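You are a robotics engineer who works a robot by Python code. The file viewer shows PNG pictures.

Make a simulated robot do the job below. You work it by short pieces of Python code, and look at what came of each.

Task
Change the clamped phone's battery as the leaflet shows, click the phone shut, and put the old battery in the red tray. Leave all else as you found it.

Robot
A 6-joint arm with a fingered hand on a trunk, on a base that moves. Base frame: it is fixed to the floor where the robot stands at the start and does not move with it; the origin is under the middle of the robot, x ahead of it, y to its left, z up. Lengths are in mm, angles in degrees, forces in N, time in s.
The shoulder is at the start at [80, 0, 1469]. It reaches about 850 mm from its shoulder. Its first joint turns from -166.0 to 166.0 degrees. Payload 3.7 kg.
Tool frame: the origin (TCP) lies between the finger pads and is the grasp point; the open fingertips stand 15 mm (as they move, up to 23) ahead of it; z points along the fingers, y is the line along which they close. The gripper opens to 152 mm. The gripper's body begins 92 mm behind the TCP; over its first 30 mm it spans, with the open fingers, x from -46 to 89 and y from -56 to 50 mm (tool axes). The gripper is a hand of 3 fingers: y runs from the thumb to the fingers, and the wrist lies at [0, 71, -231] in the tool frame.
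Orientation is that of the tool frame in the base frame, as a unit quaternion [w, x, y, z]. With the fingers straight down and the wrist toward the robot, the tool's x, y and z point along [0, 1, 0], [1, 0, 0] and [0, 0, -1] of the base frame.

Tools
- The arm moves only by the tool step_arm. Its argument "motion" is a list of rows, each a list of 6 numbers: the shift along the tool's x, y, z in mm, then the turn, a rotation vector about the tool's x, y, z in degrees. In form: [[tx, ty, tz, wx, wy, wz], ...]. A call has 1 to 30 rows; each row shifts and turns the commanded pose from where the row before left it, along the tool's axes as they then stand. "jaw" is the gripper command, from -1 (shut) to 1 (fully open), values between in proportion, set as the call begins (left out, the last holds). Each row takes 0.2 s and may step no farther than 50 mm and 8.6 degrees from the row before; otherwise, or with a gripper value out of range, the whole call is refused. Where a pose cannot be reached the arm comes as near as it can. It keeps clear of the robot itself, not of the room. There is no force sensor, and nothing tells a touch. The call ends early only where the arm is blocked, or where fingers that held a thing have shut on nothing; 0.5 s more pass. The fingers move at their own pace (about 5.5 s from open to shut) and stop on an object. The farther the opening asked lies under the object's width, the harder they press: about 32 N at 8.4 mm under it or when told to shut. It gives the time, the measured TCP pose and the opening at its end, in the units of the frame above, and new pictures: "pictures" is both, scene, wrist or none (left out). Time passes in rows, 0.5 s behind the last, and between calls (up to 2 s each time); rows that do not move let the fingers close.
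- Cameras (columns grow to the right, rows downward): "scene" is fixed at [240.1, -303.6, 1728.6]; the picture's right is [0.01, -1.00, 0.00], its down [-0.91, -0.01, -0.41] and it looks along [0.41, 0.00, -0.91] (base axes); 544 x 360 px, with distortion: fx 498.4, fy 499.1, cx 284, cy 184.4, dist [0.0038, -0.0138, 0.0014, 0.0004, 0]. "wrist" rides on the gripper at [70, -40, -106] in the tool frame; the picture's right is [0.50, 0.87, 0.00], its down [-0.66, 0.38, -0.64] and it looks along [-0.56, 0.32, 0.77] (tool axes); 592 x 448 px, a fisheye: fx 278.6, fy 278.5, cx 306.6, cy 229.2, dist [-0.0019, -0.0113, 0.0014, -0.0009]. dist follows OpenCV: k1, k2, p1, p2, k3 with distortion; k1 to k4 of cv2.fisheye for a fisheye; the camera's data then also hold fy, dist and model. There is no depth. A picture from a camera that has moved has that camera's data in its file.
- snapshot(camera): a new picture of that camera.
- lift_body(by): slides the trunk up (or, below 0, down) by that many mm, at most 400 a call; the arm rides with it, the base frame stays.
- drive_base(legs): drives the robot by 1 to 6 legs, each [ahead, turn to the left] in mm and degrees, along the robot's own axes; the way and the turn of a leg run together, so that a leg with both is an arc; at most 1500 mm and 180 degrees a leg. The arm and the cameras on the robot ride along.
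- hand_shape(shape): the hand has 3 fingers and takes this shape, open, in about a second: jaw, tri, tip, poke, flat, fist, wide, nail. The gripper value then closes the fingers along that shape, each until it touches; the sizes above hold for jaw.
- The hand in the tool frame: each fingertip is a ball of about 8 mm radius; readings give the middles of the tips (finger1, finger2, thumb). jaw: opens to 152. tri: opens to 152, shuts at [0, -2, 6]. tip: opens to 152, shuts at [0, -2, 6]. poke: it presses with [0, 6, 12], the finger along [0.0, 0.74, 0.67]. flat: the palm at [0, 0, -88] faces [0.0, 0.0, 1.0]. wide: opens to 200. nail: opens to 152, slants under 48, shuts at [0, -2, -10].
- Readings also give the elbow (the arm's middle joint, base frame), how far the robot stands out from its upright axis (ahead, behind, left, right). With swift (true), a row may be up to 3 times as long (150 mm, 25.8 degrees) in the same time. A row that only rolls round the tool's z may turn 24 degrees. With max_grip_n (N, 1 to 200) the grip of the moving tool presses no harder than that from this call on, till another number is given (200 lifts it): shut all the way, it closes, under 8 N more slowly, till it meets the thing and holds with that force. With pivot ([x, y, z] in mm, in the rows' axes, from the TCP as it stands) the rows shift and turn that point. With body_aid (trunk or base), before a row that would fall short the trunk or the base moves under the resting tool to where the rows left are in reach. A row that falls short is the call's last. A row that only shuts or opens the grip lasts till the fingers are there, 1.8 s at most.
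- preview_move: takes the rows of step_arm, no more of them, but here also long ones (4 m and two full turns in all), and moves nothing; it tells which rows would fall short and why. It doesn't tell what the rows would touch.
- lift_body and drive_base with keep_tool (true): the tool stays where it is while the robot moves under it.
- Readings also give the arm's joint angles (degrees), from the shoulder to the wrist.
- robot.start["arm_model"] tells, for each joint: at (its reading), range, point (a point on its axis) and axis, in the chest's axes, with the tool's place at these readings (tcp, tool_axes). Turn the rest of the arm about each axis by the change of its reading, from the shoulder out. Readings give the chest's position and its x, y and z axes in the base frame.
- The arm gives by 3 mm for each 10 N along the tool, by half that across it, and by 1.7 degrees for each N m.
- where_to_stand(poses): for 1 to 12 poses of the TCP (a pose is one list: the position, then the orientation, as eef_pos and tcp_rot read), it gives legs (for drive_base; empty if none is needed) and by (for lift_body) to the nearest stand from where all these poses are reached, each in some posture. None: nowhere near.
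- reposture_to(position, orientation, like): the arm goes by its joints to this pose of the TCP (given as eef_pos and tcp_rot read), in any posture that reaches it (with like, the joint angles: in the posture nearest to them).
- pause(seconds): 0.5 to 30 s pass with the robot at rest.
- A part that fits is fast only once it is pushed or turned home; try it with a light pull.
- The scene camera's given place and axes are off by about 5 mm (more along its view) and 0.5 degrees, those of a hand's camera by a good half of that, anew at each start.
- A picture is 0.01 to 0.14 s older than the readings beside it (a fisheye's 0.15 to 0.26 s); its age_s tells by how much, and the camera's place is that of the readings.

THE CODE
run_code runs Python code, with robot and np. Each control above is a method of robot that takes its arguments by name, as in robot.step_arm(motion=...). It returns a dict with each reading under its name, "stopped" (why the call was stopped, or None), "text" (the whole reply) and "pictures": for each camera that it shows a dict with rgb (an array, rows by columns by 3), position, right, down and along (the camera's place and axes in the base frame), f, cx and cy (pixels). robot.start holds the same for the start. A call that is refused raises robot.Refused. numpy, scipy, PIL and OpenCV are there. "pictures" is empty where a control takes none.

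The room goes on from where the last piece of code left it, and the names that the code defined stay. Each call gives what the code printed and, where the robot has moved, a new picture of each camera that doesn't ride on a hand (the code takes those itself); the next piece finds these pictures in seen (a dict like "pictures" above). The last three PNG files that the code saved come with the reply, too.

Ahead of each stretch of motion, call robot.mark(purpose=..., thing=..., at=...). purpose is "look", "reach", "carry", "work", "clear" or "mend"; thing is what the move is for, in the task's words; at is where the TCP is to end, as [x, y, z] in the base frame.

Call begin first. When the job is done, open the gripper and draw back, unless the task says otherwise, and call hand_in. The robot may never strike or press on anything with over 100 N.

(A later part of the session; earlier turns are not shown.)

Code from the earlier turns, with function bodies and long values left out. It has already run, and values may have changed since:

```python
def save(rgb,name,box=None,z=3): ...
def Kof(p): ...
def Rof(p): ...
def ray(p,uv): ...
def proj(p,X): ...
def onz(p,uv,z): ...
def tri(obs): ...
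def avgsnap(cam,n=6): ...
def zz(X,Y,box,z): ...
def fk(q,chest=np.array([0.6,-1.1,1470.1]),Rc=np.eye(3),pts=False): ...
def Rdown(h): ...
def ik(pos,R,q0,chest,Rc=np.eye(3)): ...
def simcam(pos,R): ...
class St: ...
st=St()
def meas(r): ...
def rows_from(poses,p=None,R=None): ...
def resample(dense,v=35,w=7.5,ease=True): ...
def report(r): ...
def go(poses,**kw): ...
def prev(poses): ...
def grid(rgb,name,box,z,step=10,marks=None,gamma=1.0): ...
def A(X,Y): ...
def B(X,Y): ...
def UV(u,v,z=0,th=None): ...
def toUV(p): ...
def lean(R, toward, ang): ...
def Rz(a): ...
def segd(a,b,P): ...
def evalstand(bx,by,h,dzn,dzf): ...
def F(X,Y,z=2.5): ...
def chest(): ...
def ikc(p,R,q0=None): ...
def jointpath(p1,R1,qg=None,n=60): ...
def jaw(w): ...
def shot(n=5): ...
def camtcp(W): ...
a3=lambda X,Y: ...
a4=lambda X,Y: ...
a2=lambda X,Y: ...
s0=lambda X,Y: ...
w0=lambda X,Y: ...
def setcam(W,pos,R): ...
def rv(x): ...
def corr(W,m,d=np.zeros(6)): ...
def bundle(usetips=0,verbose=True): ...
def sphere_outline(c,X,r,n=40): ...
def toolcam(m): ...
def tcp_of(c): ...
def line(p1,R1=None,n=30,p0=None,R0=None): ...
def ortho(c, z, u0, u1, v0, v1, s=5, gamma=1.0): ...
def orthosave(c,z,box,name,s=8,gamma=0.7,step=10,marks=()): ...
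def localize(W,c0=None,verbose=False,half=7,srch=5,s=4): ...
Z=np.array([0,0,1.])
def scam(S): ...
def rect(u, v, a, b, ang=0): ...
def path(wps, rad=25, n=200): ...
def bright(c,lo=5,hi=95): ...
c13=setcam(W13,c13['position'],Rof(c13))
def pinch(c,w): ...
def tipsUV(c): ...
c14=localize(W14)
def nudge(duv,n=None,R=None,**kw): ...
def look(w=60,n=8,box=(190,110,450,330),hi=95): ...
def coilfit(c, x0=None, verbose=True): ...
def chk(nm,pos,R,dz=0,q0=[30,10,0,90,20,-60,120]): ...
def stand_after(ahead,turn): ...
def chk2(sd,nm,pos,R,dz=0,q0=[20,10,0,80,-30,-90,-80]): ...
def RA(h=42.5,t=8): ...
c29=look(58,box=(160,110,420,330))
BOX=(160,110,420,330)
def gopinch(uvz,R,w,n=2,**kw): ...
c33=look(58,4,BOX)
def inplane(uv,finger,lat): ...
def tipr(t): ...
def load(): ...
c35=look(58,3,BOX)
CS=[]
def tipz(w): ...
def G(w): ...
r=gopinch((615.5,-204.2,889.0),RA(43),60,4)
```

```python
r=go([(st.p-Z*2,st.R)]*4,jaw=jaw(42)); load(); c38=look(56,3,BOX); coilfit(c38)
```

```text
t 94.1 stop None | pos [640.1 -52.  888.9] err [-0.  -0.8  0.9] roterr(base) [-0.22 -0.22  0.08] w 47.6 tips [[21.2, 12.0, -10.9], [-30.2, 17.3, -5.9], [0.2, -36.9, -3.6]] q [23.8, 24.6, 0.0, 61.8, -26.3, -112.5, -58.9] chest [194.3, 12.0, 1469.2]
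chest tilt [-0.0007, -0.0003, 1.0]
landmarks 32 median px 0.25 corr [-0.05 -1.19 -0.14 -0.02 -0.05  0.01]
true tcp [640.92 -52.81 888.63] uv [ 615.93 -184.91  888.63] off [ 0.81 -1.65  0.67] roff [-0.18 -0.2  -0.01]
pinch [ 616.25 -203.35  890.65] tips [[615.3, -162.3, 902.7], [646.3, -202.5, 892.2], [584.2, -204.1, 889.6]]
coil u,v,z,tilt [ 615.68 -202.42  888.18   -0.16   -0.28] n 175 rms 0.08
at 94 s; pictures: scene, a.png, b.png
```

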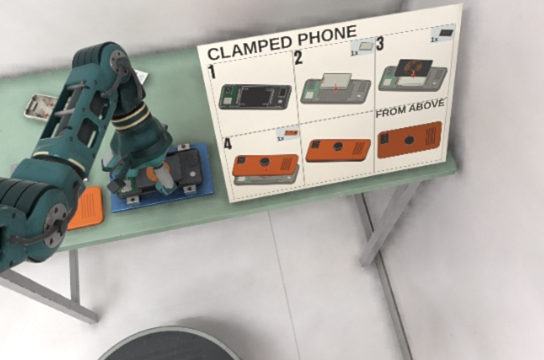

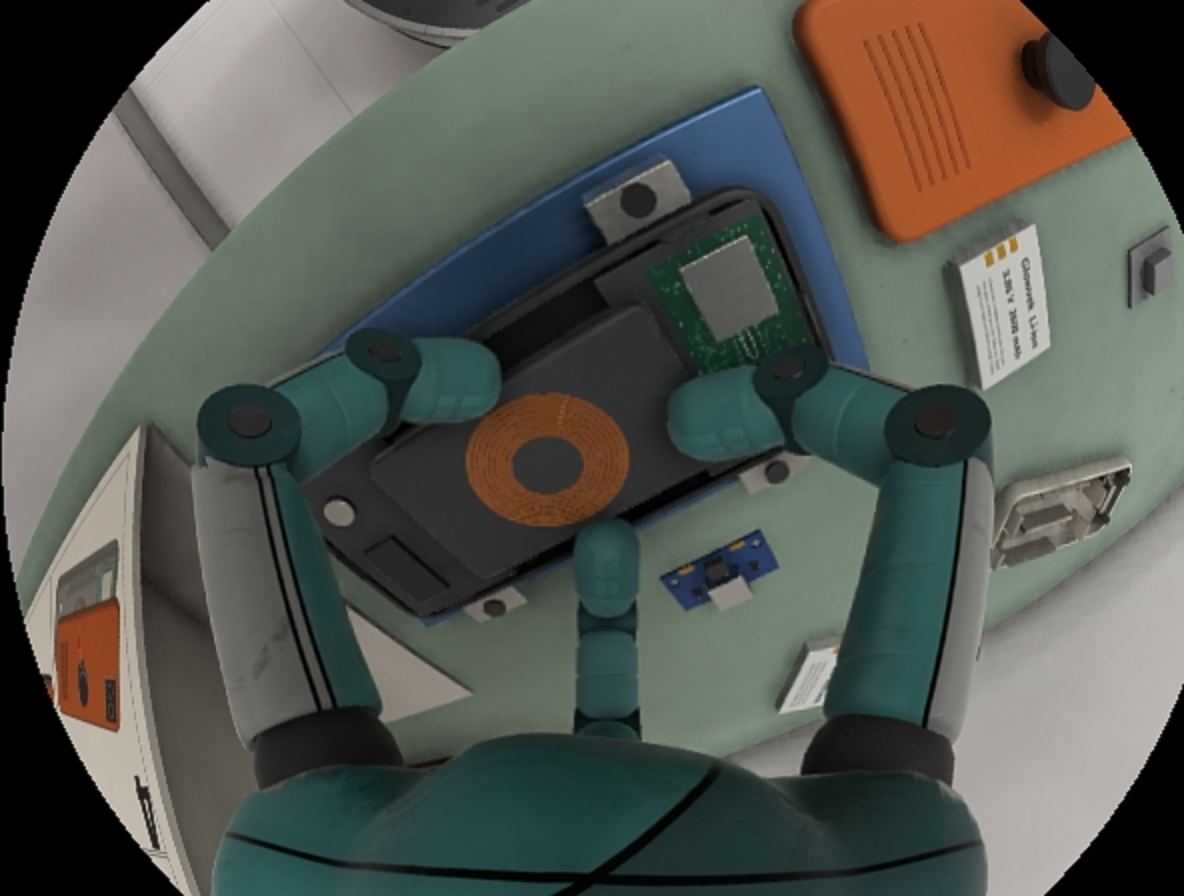

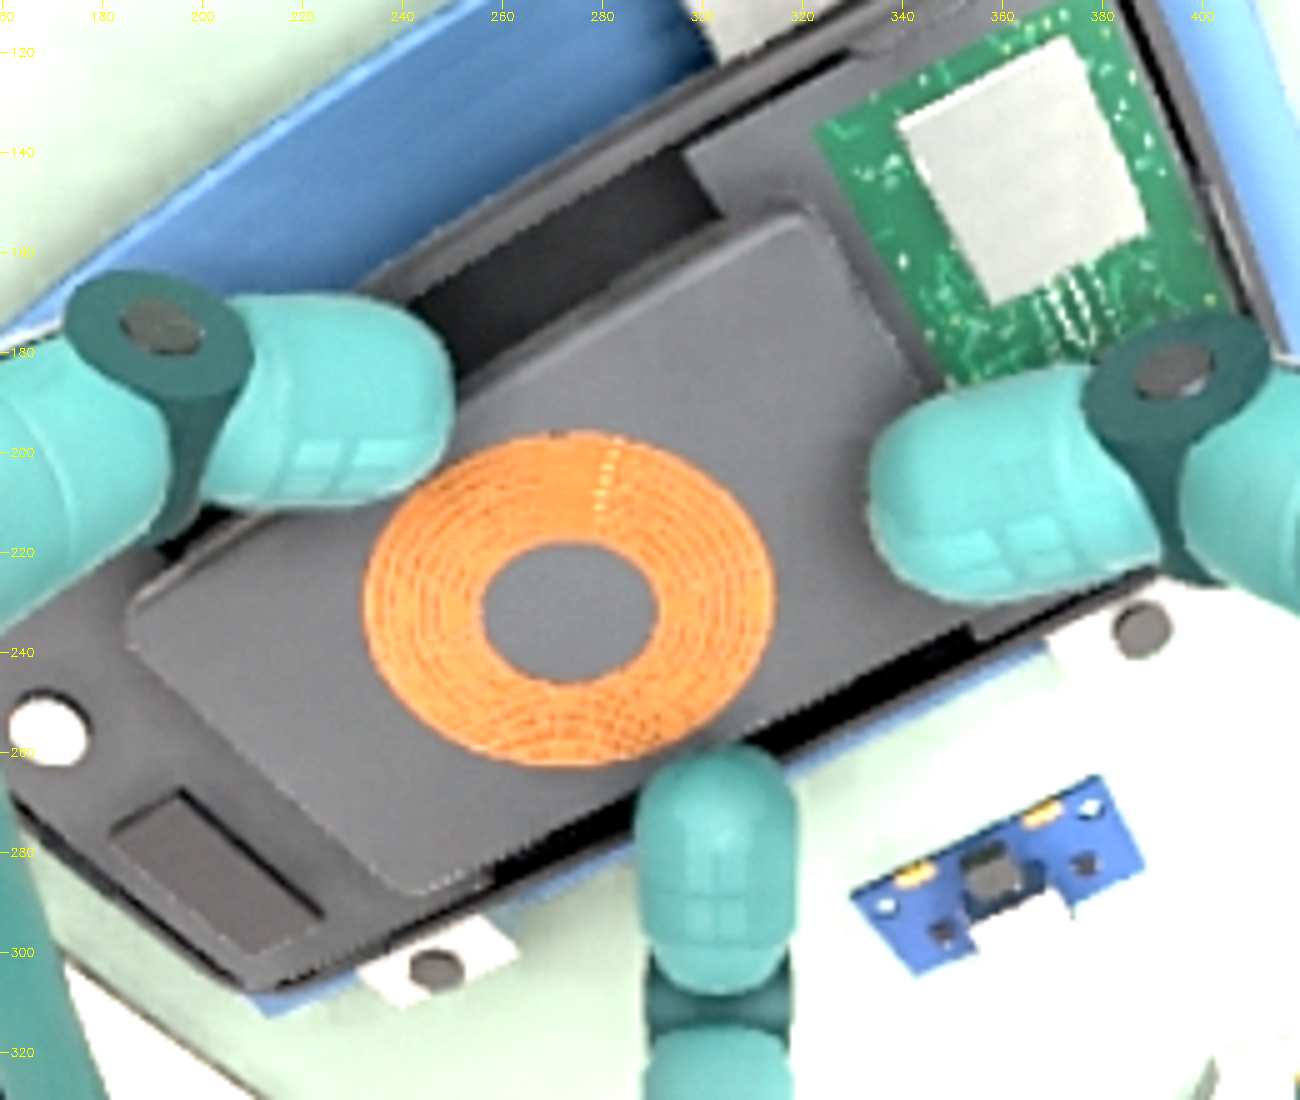

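```python
coil_pick=(st.p.copy(),st.R.copy())
robot.mark(purpose='work',thing="lift the coil plate out of the phone",at=(c38['tcp']+15*Z).round().tolist())
CS=[]
for k in range(3):
    r=go([(st.p+Z*2.5,st.R)],jaw=jaw(30)); load(); c=look(56,3,BOX); x=coilfit(c); CS.append(c)
    if x is None or x[2]>889.8 or min(tipsUV(c)[1:,2])>897: break
```

```text
t 94.8 stop None | pos [640.  -52.1 889.2] err [-0.1 -0.9 -1.3] roterr(base) [-0.18 -0.11  0.08] w 45.7 tips [[16.2, 9.2, -13.2], [-31.3, 18.1, -6.0], [0.2, -36.9, -3.6]] q [23.9, 24.5, 0.0, 62.0, -26.3, -112.6, -59.4] chest [195.1, 13.6, 1470.2]
chest tilt [-0.0001, 0.0, 1.0]
landmarks 33 median px 0.34 corr [ 0.68  0.16 -1.19  0.02 -0.01 -0.08]
true tcp [640.79 -53.01 889.02] uv [ 615.76 -185.08  889.02] off [ 0.68 -1.84 -1.44] roff [ 0.02 -0.1   0.12]
pinch [ 616.12 -203.52  890.97] tips [[615.3, -168.5, 904.7], [647.4, -203.2, 892.5], [584.1, -204.3, 890.0]]
coil u,v,z,tilt [ 615.61 -202.41  888.37   -0.08   -0.37] n 173 rms 0.07
t 95.5 stop None | pos [641.  -52.8 891. ] err [ 0.9 -1.6 -2. ] roterr(base) [0.07 0.14 0.35] w 44.3 tips [[12.5, 6.5, -14.9], [-31.5, 18.4, -5.0], [-0.3, -35.5, -3.5]] q [24.0, 24.5, 0.0, 62.3, -26.3, -112.9, -59.8] chest [194.8, 13.1, 1468.9]
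chest tilt [0.0005, -0.0002, 1.0]
landmarks 33 median px 0.27 corr [-0.25 -0.56 -1.2   0.03 -0.12  0.04]
true tcp [640.42 -53.16 889.85] uv [ 615.38 -185.15  889.85] off [ 0.31 -2.   -3.11] roff [0.14 0.08 0.3 ]
pinch [ 615.8  -203.6   891.76] tips [[614.5, -173.3, 906.6], [647.5, -203.0, 892.2], [585.2, -204.2, 890.8]]
coil u,v,z,tilt [ 615.69 -202.52  888.22   -0.09   -0.46] n 162 rms 0.07
t 96.2 stop None | pos [639.  -51.4 894.8] err [-1.1 -0.2 -0.7] roterr(base) [ 0.03 -0.2   0.08] w 43.9 tips [[9.3, 5.1, -18.7], [-31.1, 18.7, -6.5], [-0.3, -35.5, -3.3]] q [24.1, 24.0, 0.0, 64.0, -26.4, -113.8, -60.1] chest [194.2, 12.6, 1470.4]
chest tilt [-0.0003, 0.0, 1.0]
landmarks 33 median px 0.29 corr [ 1.41 -0.51  0.05  0.1  -0.07  0.12]
true tcp [639.5  -53.14 894.14] uv [ 614.47 -184.93  894.14] off [-0.61 -1.97 -1.32] roff [ 0.16 -0.19  0.16]
pinch [ 614.84 -203.38  896.06] tips [[614.0, -177.1, 914.1], [646.6, -202.6, 898.2], [584.3, -203.8, 894.7]]
coil u,v,z,tilt [ 614.6  -202.03  892.4    -0.57   -1.46] n 156 rms 0.08
at 96 s; pictures: scene, a.png, b.png
```

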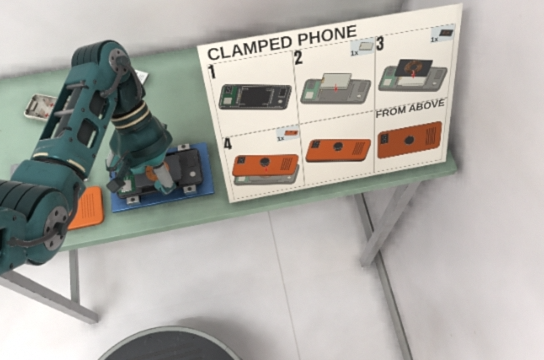

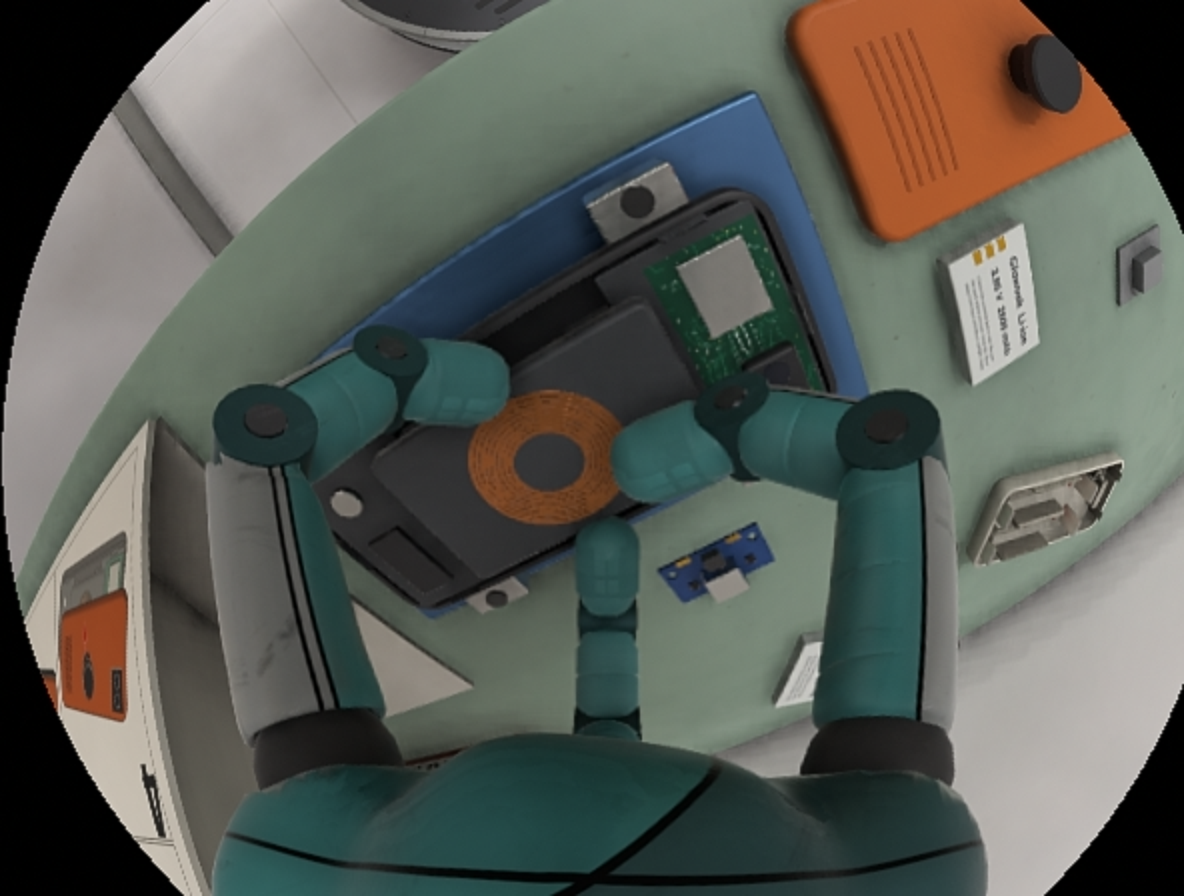

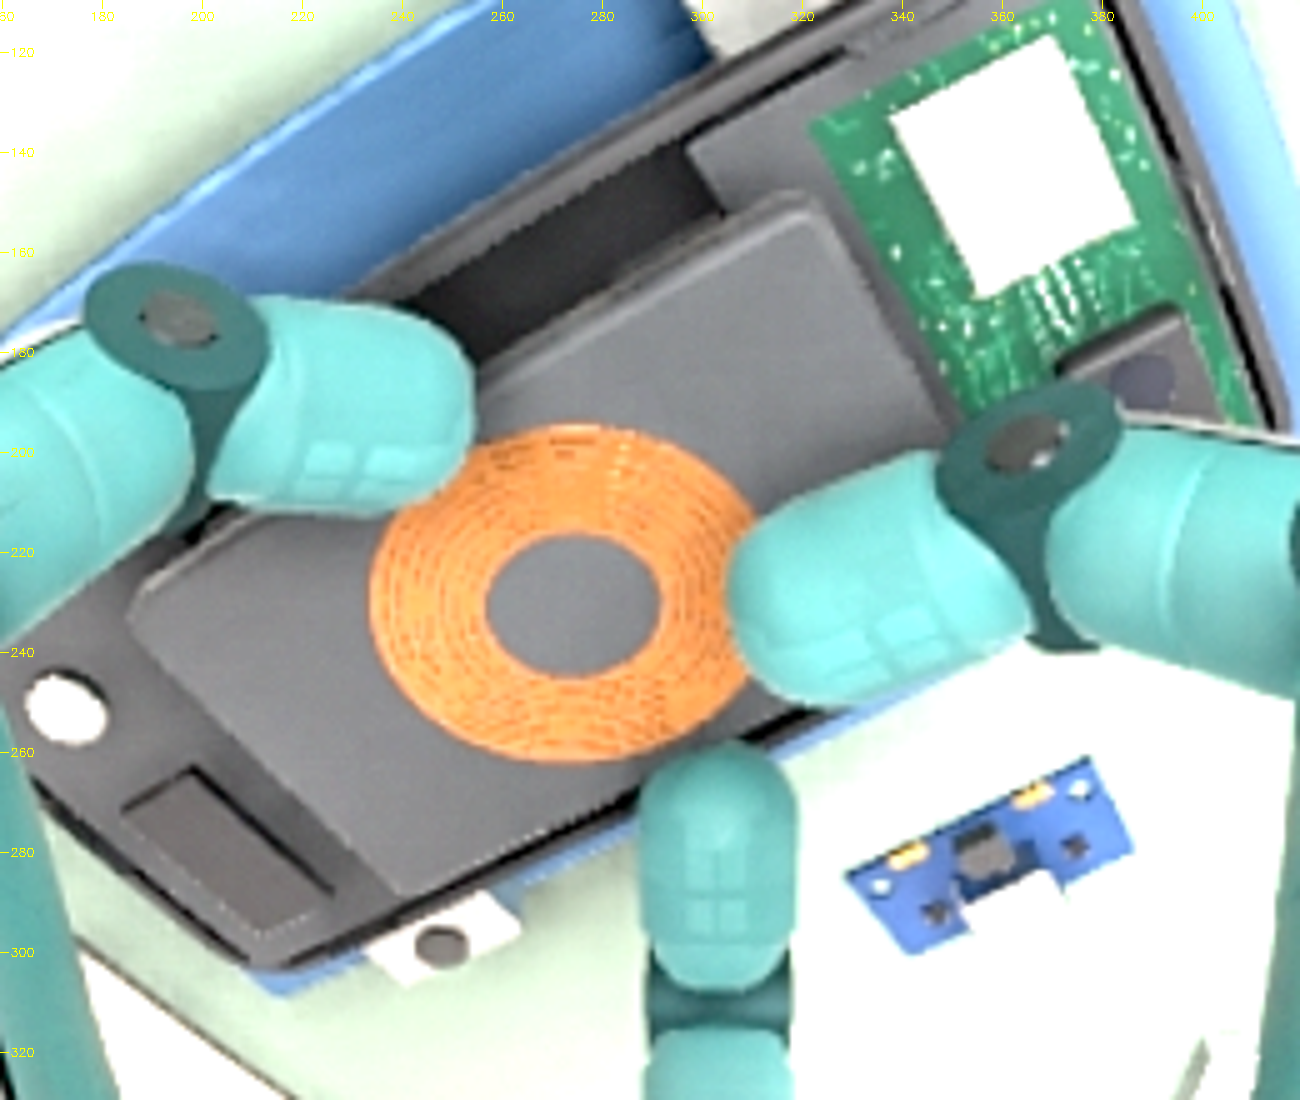

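```python
c39=CS[-1]; x39=coilfit(c39)
KN2,e=tri([(c13,F(1308,693)),(c29,F(1043,75,2)),(c14,F(1337,747)),(c33,F(1058,97,2))]); print('knob',toUV(KN2),e)
def coil_in_tool(c,x):
    n=rv([x[3],x[4],0])[:,2]; return c['Rt'].T@(UV(*x[:3])-c['tcp']),c['Rt'].T@UV(*n)
gc,gn=coil_in_tool(c39,x39); print(gc,gn)
st.off=np.array([0,-2.3,-0.5])
def at(uvz,R,g): return UV(*uvz)-R@g-st.off
k=toUV(KN2); HR=88
poses=path([(at((615,-202,908),RA(56),gc),RA(56),6),(at((k[0],k[1],912),RA(HR),gc),RA(HR),24),(at((k[0],k[1],k[2]+10),RA(HR),gc),RA(HR),7)],rad=12)
for p_,R_ in poses: q,e=ikc(p_,R_); print(toUV(p_+R_@gc).round(),q.round(),e.round(1))
prev(poses)
```

```text
coil u,v,z,tilt [ 614.6  -202.03  892.4    -0.57   -1.46] n 156 rms 0.08
knob [581.22  -9.32 877.59] [0.52, 0.69, 0.4, 0.25]
[-14.76  -8.79  -0.69] [ 0.14  0.06 -0.99]
[ 616. -200.  897.] [  23.   24.    0.   65.  -27. -114.  -62.] 0.0
[ 616. -200.  903.] [  23.   23.    0.   68.  -30. -113.  -68.] 0.0
[ 614. -193.  908.] [  21.   21.    0.   72.  -32. -113.  -74.] 0.0
[ 610. -169.  909.] [  18.   18.    0.   77.  -32. -114.  -75.] 0.0
[ 606. -145.  910.] [  14.   16.    0.   80.  -33. -115.  -76.] 0.0
[ 602. -122.  910.] [  11.   13.    0.   83.  -33. -115.  -77.] 2.4
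[598. -98. 911.] [   7.   11.    0.   86.  -33. -115.  -78.] 5.0
[594. -74. 911.] [   3.   10.    0.   88.  -33. -115.  -78.] 7.3
[589. -49. 912.] [  -1.    8.    0.   90.  -33. -115.  -78.] 9.5
[585. -25. 912.] [  -6.    7.    0.   92.  -33. -115.  -78.] 11.4
[582.  -8. 907.] [  -9.    7.    0.   91.  -33. -115.  -77.] 8.8
[582.  -7. 899.] [ -10.    8.    0.   89.  -32. -115.  -76.] 4.0
[582.  -7. 892.] [ -10.    8.    0.   87.  -32. -115.  -75.] 0.0
[582.  -7. 888.] [ -10.    8.    0.   87.  -32. -114.  -74.] 0.0
would fall short: row 7, 8, 10 (row 7: joint 5 at its end (1 is at the shoulder); short by 12.0 mm and 2.0 degrees; another posture of the arm reaches the last pose; with body_aid the robot looks for a place from which the rows are in reach)
fingertips at the last pose, as now bent (base frame): [[549.0, 127.0, 908.0], [588.0, 139.0, 892.0], [555.0, 88.0, 889.0]]
at 96 s; pictures: scene
```

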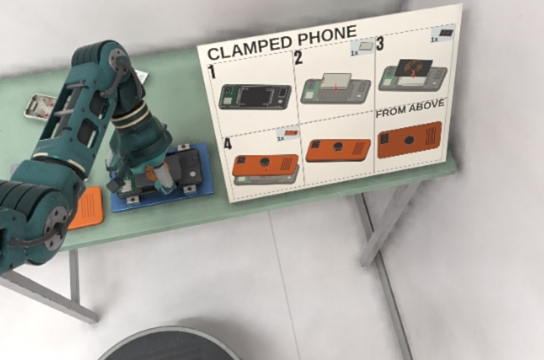

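```python
HR=103
poses=path([(at((615,-202,906),RA(56),gc),RA(56),6),(at((579.5,-10,912),RA(HR),gc),RA(HR),24),(at((579.5,-10,891),RA(HR),gc),RA(HR),7)],rad=12)
print([toUV(p_+R_@gc).round().tolist() for p_,R_ in poses]); prev(poses)
robot.mark(purpose='carry',thing="the coil plate",at=(poses[-1][0]-8*Z).round().tolist())
r=go(poses[:8]); c40=look(56,3,BOX,150)
def coilguess(c): 
    n=toUV(c['Rt']@gn); return np.r_[toUV(c['tcp']+c['Rt']@gc),-np.degrees(n[1]),np.degrees(n[0])]
x=coilfit(c40,coilguess(c40)); save(c40['rgb'],'c.png',None,2.5)
if x is not None:
    r=go(poses[8:]); c41=look(56,3,BOX,150); x41=coilfit(c41,coilguess(c41))
    S3=scam(avgsnap('scene',10)); orthosave(S3,886,(555,680,-305,-100),'b.png',7,0.6)
```

```text
[[616.0, -200.0, 896.0], [616.0, -200.0, 902.0], [614.0, -192.0, 906.0], [610.0, -170.0, 907.0], [606.0, -147.0, 908.0], [602.0, -125.0, 909.0], [598.0, -102.0, 910.0], [594.0, -78.0, 910.0], [589.0, -55.0, 911.0], [585.0, -32.0, 912.0], [581.0, -11.0, 910.0], [580.0, -8.0, 901.0], [580.0, -8.0, 895.0], [580.0, -8.0, 892.0]]
every row is in reach
fingertips at the last pose, as now bent (base frame): [[545.0, 119.0, 911.0], [579.0, 142.0, 895.0], [561.0, 83.0, 892.0]]
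t 97.7 stop stopped in row 5: the held thing left the tool; the commanded pose is now the measured one | pos [618.2 -20.4 907.9] err [ 35.2 -76.9  -4.1] roterr(base) [ -0.    -0.3  -20.51] w 29.2 tips [[20.4, 11.5, -10.2], [-20.2, 10.5, -9.8], [-0.8, -24.3, -9.9]] q [17.1, 16.6, 0.0, 78.6, -33.3, -112.2, -78.3] chest [195.3, 12.0, 1469.1]
time: 97.7
eef_pos: [618.2, -20.4, 907.9]
tcp_rot: [-0.049, 0.212, 0.975, 0.047]
grip_width: 29.2
shape: nail
fingertips: [[20.4, 11.5, -10.2], [-20.2, 10.5, -9.8], [-0.8, -24.3, -9.9]]
joint angles: [17.1, 16.6, 0.0, 78.6, -33.3, -112.2, -78.3]
elbow: [401.5, 28.6, 1152.3]
joints allow a turn about the tool's z of: [0.0, -90.0]
trunk travel left (down, up): [-830.0, 10.0]
robot x, y, heading: [194.5, 13.3, 14.9]
stands out: [515.0, 268.0, 304.0, 304.0]
chest position: [195.3, 12.0, 1469.1]
chest axes: [[0.967, 0.2549, -0.0003], [-0.2549, 0.967, 0.0005], [0.0004, -0.0004, 1.0]]
stopped in row 5: the held thing left the tool; the commanded pose is now the measured one
landmarks 17 median px 0.28 corr [ 1.27 -0.93  1.66  0.06 -0.02  0.07]
true tcp [619.79 -21.34 906.67] uv [ 601.81 -149.73  906.67] off [ 36.83 -77.86  -5.36] roff [  0.14  -0.13 -20.57]
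pinch [ 609.12 -166.67  908.62] tips [[592.9, -129.9, 920.0], [624.8, -154.5, 914.7], [588.4, -170.9, 914.6]]
ring not found 0
at 98 s; pictures: scene, a.png, b.png, c.png
```

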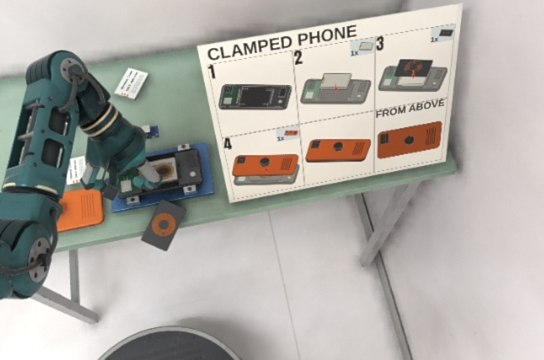

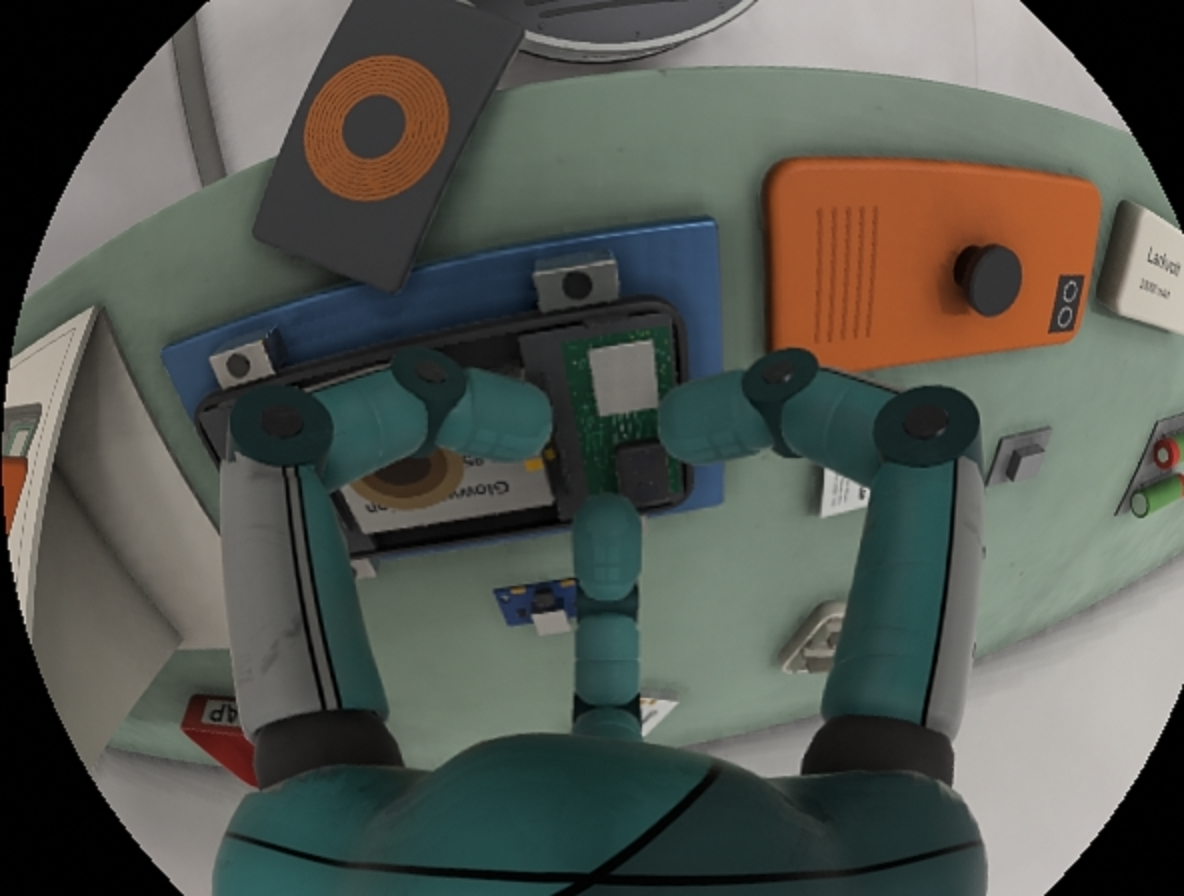

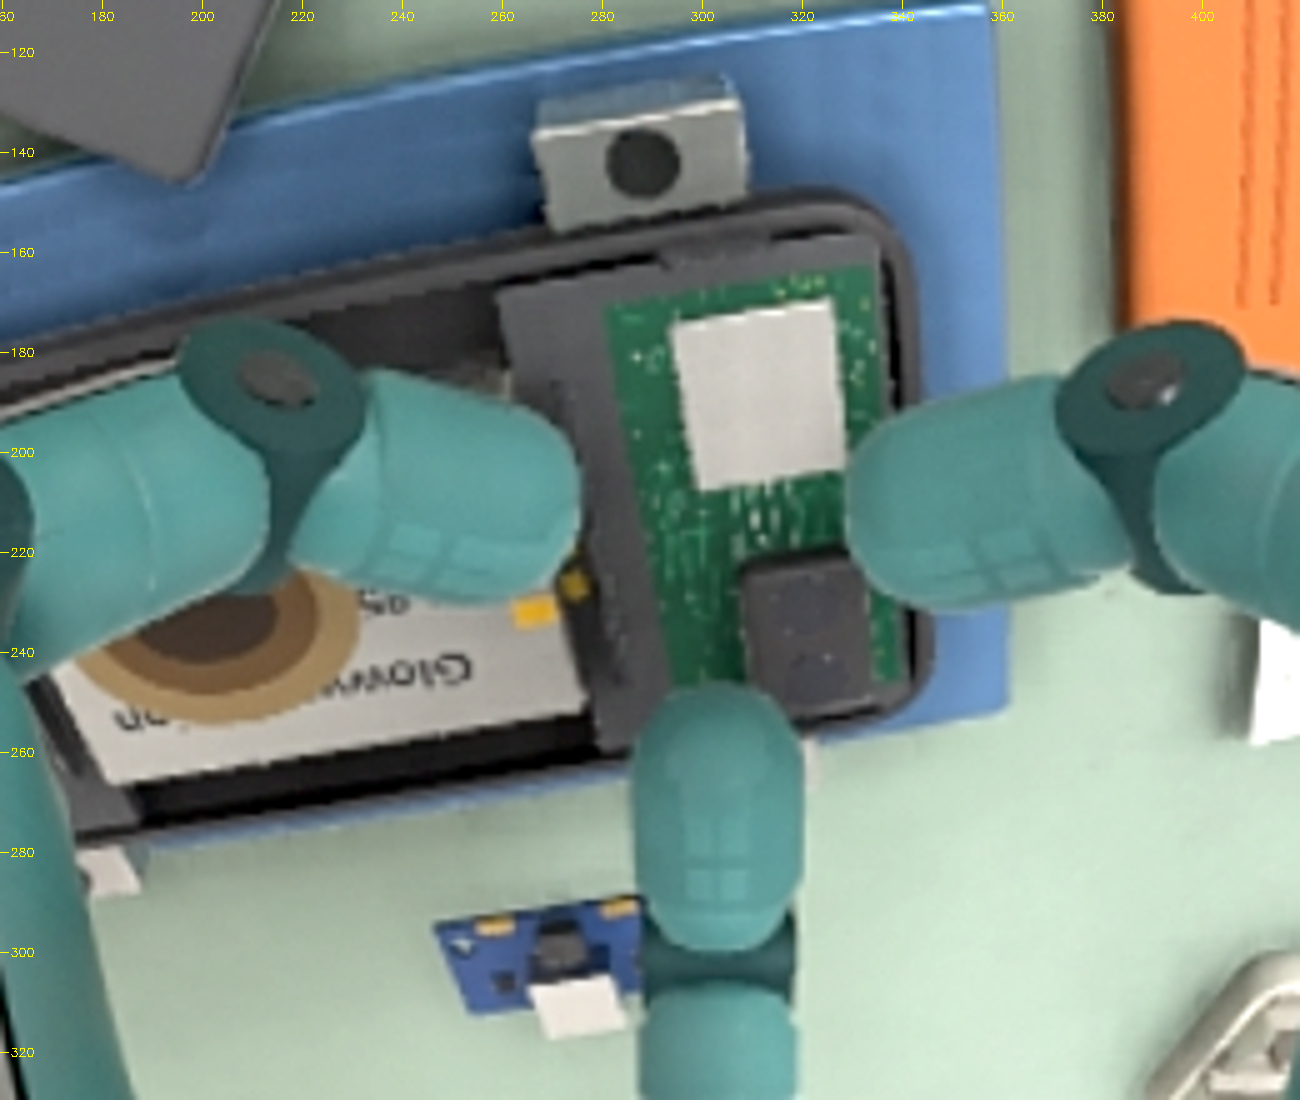

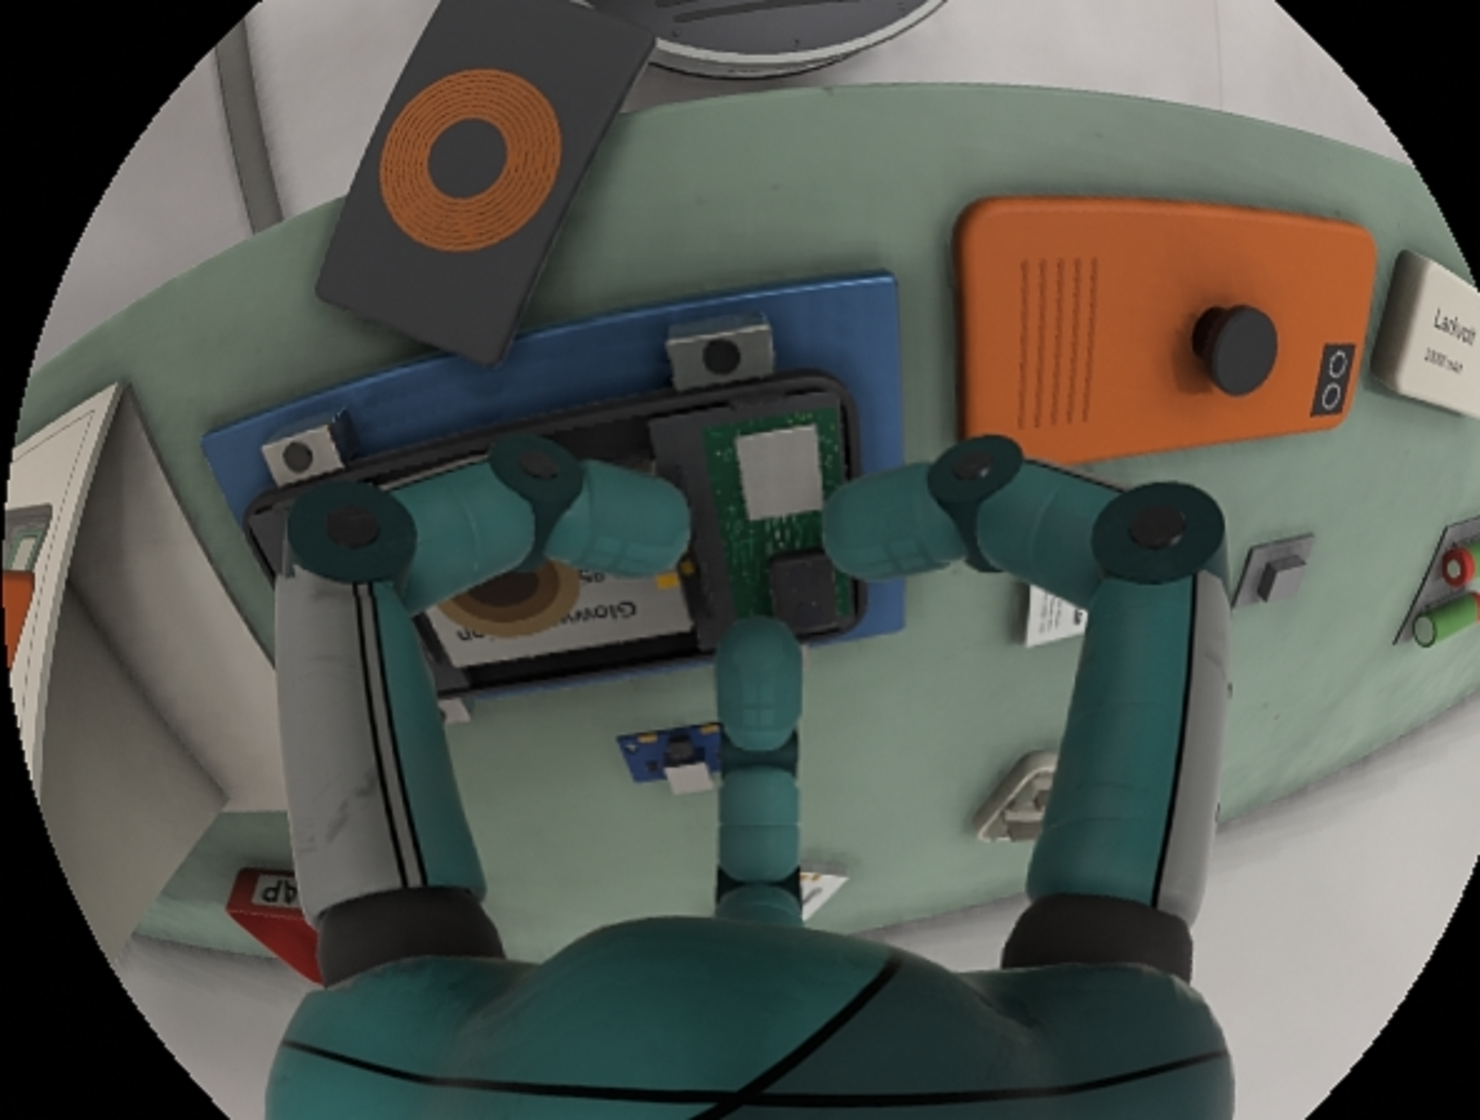

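```python
st.p,st.R=meas(st.r)
def go(poses,**kw):
    rows=rows_from(poses); assert len(rows)<=30,len(rows)
    r=robot.step_arm(motion=rows,**kw); st.p,st.R=poses[-1][0].copy(),poses[-1][1].copy(); report(r); print('chest tilt',r['chest axes'][2])
    if r['stopped']: st.p,st.R=meas(r)
    return r
W=shot(12); c41=localize(W); st.off=c41['tcp']-st.p
g0=toUV(onz(c41,F(467,158),864)); xe=coilfit(c41,np.r_[g0,0,-6]); coilfit(c40,xe)
S3=scam(avgsnap('scene',12))
orthosave(c41,xe[2],(470,590,-290,-140),'a.png',8,0.6)
orthosave(S3,860,(470,590,-290,-140),'b.png',8,0.6)
orthosave(bright(c41,5,130),886,(570,660,-255,-125),'c.png',11,0.7)
print('edge',[toUV(onz(c41,F(*a),859.8)).round(1) for a in [(200,257),(340,195),(640,111),(900,84),(1200,110)]])
```

```text
landmarks 17 median px 0.28 corr [ 1.26 -0.93  1.66  0.06 -0.02  0.07]
true tcp [619.78 -21.34 906.67] uv [ 601.8  -149.73  906.67] off [ 1.58 -0.94 -1.23] roff [ 0.17  0.15 -0.06]
coil u,v,z,tilt [ 518.17 -197.95  865.54   -0.27  -10.34] n 180 rms 0.05
coil u,v,z,tilt [ 518.18 -197.96  865.54   -0.22  -10.26] n 180 rms 0.05
edge [array([ 515.3, -278.4,  859.8]), array([ 516.2, -232.3,  859.8]), array([ 516.7, -160. ,  859.8]), array([ 516.4, -102.5,  859.8]), array([516.7, -16.3, 859.8])]
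at 98 s; pictures: a.png, b.png, c.png
```

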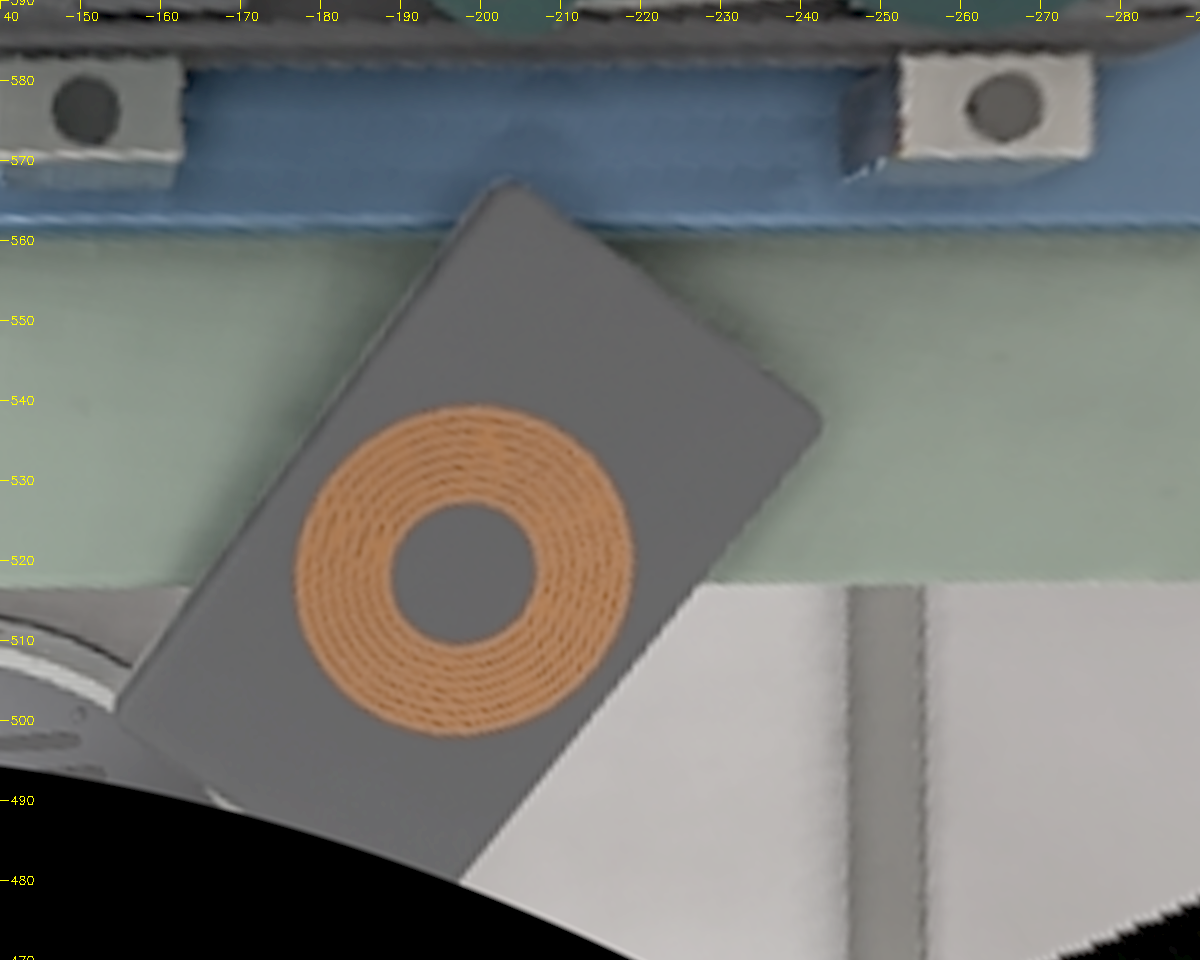

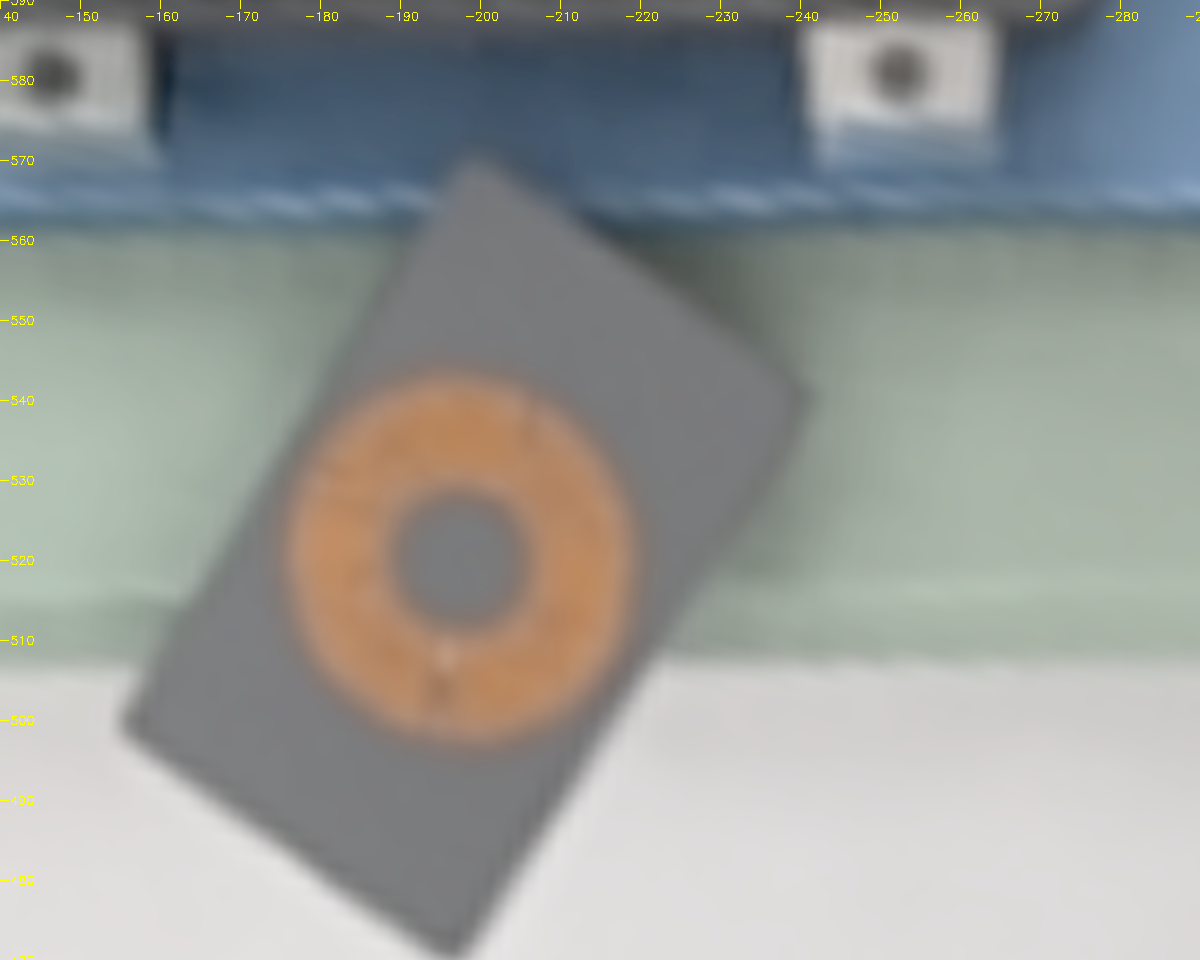

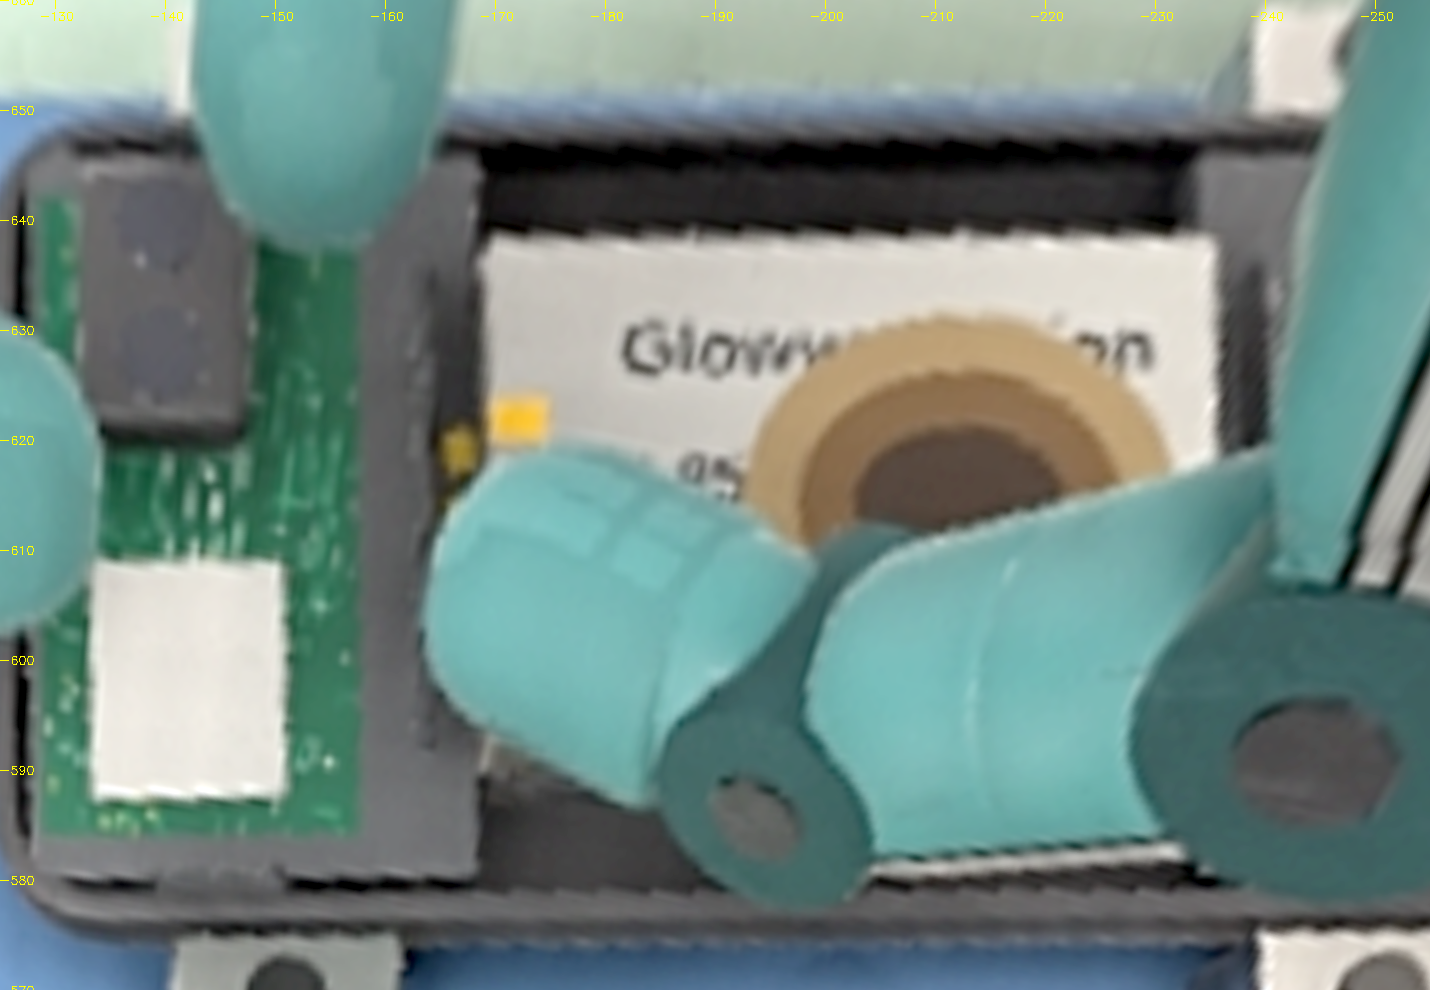

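```python
pS=proj(S3,UV(521.3,-197.4,860))[0]; Xc,e=tri([(S3,pS),(c41,F(467,158))]); print('coil centre',toUV(Xc),e)
robot.mark(purpose='mend',thing="the coil plate at the table's edge",at=UV(508,-192,870).round().tolist())
RE=lean(Rdown(100),192,11)
poses=path([(UV(560,-170,918)-st.off,lean(Rdown(88),230,7),25),(UV(503,-192,905)-st.off,RE,20)],rad=30)
print([toUV(a[0]).round().tolist() for a in poses]); prev(poses)
r=robot.hand_shape(shape='tip'); report(r)
r=go(poses+[poses[-1]]*7,jaw=jaw(70)); W=shot(6); c42=localize(W); save(W['rgb'],'a.png',None,2.5); xe2=coilfit(c42,xe); print(tipsUV(c42))
```

```text
coil centre [ 518.52 -198.11  865.94] [0.51, 0.51]
[[595.0, -151.0, 909.0], [583.0, -157.0, 913.0], [572.0, -162.0, 915.0], [561.0, -167.0, 916.0], [543.0, -175.0, 915.0], [527.0, -181.0, 912.0], [510.0, -188.0, 908.0], [502.0, -191.0, 906.0]]
every row is in reach
fingertips at the last pose, as now bent (base frame): [[508.0, -75.0, 912.0], [547.0, -68.0, 919.0], [533.0, -106.0, 915.0]]
t 98.7 stop None | pos [617.9 -19.9 907.9] err [-0.3  0.5  0. ] roterr(base) [0.02 0.11 0.01] w 147.4 tips [[71.7, 41.6, 6.6], [-71.5, 40.6, 7.0], [0.2, -83.1, 6.9]] q [17.1, 16.6, 0.0, 78.5, -33.3, -112.2, -78.2] chest [194.2, 12.6, 1468.8]
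t 101.8 stop None | pos [531.8 -81.3 905.2] err [ 1.5  1.  -1. ] roterr(base) [-0.2   0.    0.01] w 69.3 tips [[36.6, 21.5, 6.1], [-37.4, 21.5, 6.2], [-0.5, -42.9, 6.3]] q [29.5, -14.6, 0.0, 112.4, -32.9, -72.8, -107.9] chest [194.2, 12.5, 1468.8]
chest tilt [-0.0001, 0.0, 1.0]
landmarks 28 median px 0.31 corr [ 1.31 -0.83 -0.43 -0.02  0.15 -0.02]
true tcp [533.11 -82.03 904.29] uv [ 504.4  -191.07  904.29] off [ 2.76  0.26 -1.94] roff [-0.15  0.2  -0.02]
coil u,v,z,tilt [ 517.81 -197.69  866.36   -0.11   -9.93] n 180 rms 0.06
[[ 470.36 -168.32  891.56]
 [ 543.02 -170.91  905.29]
 [ 504.58 -233.98  898.  ]]
at 102 s; pictures: scene, a.png
```

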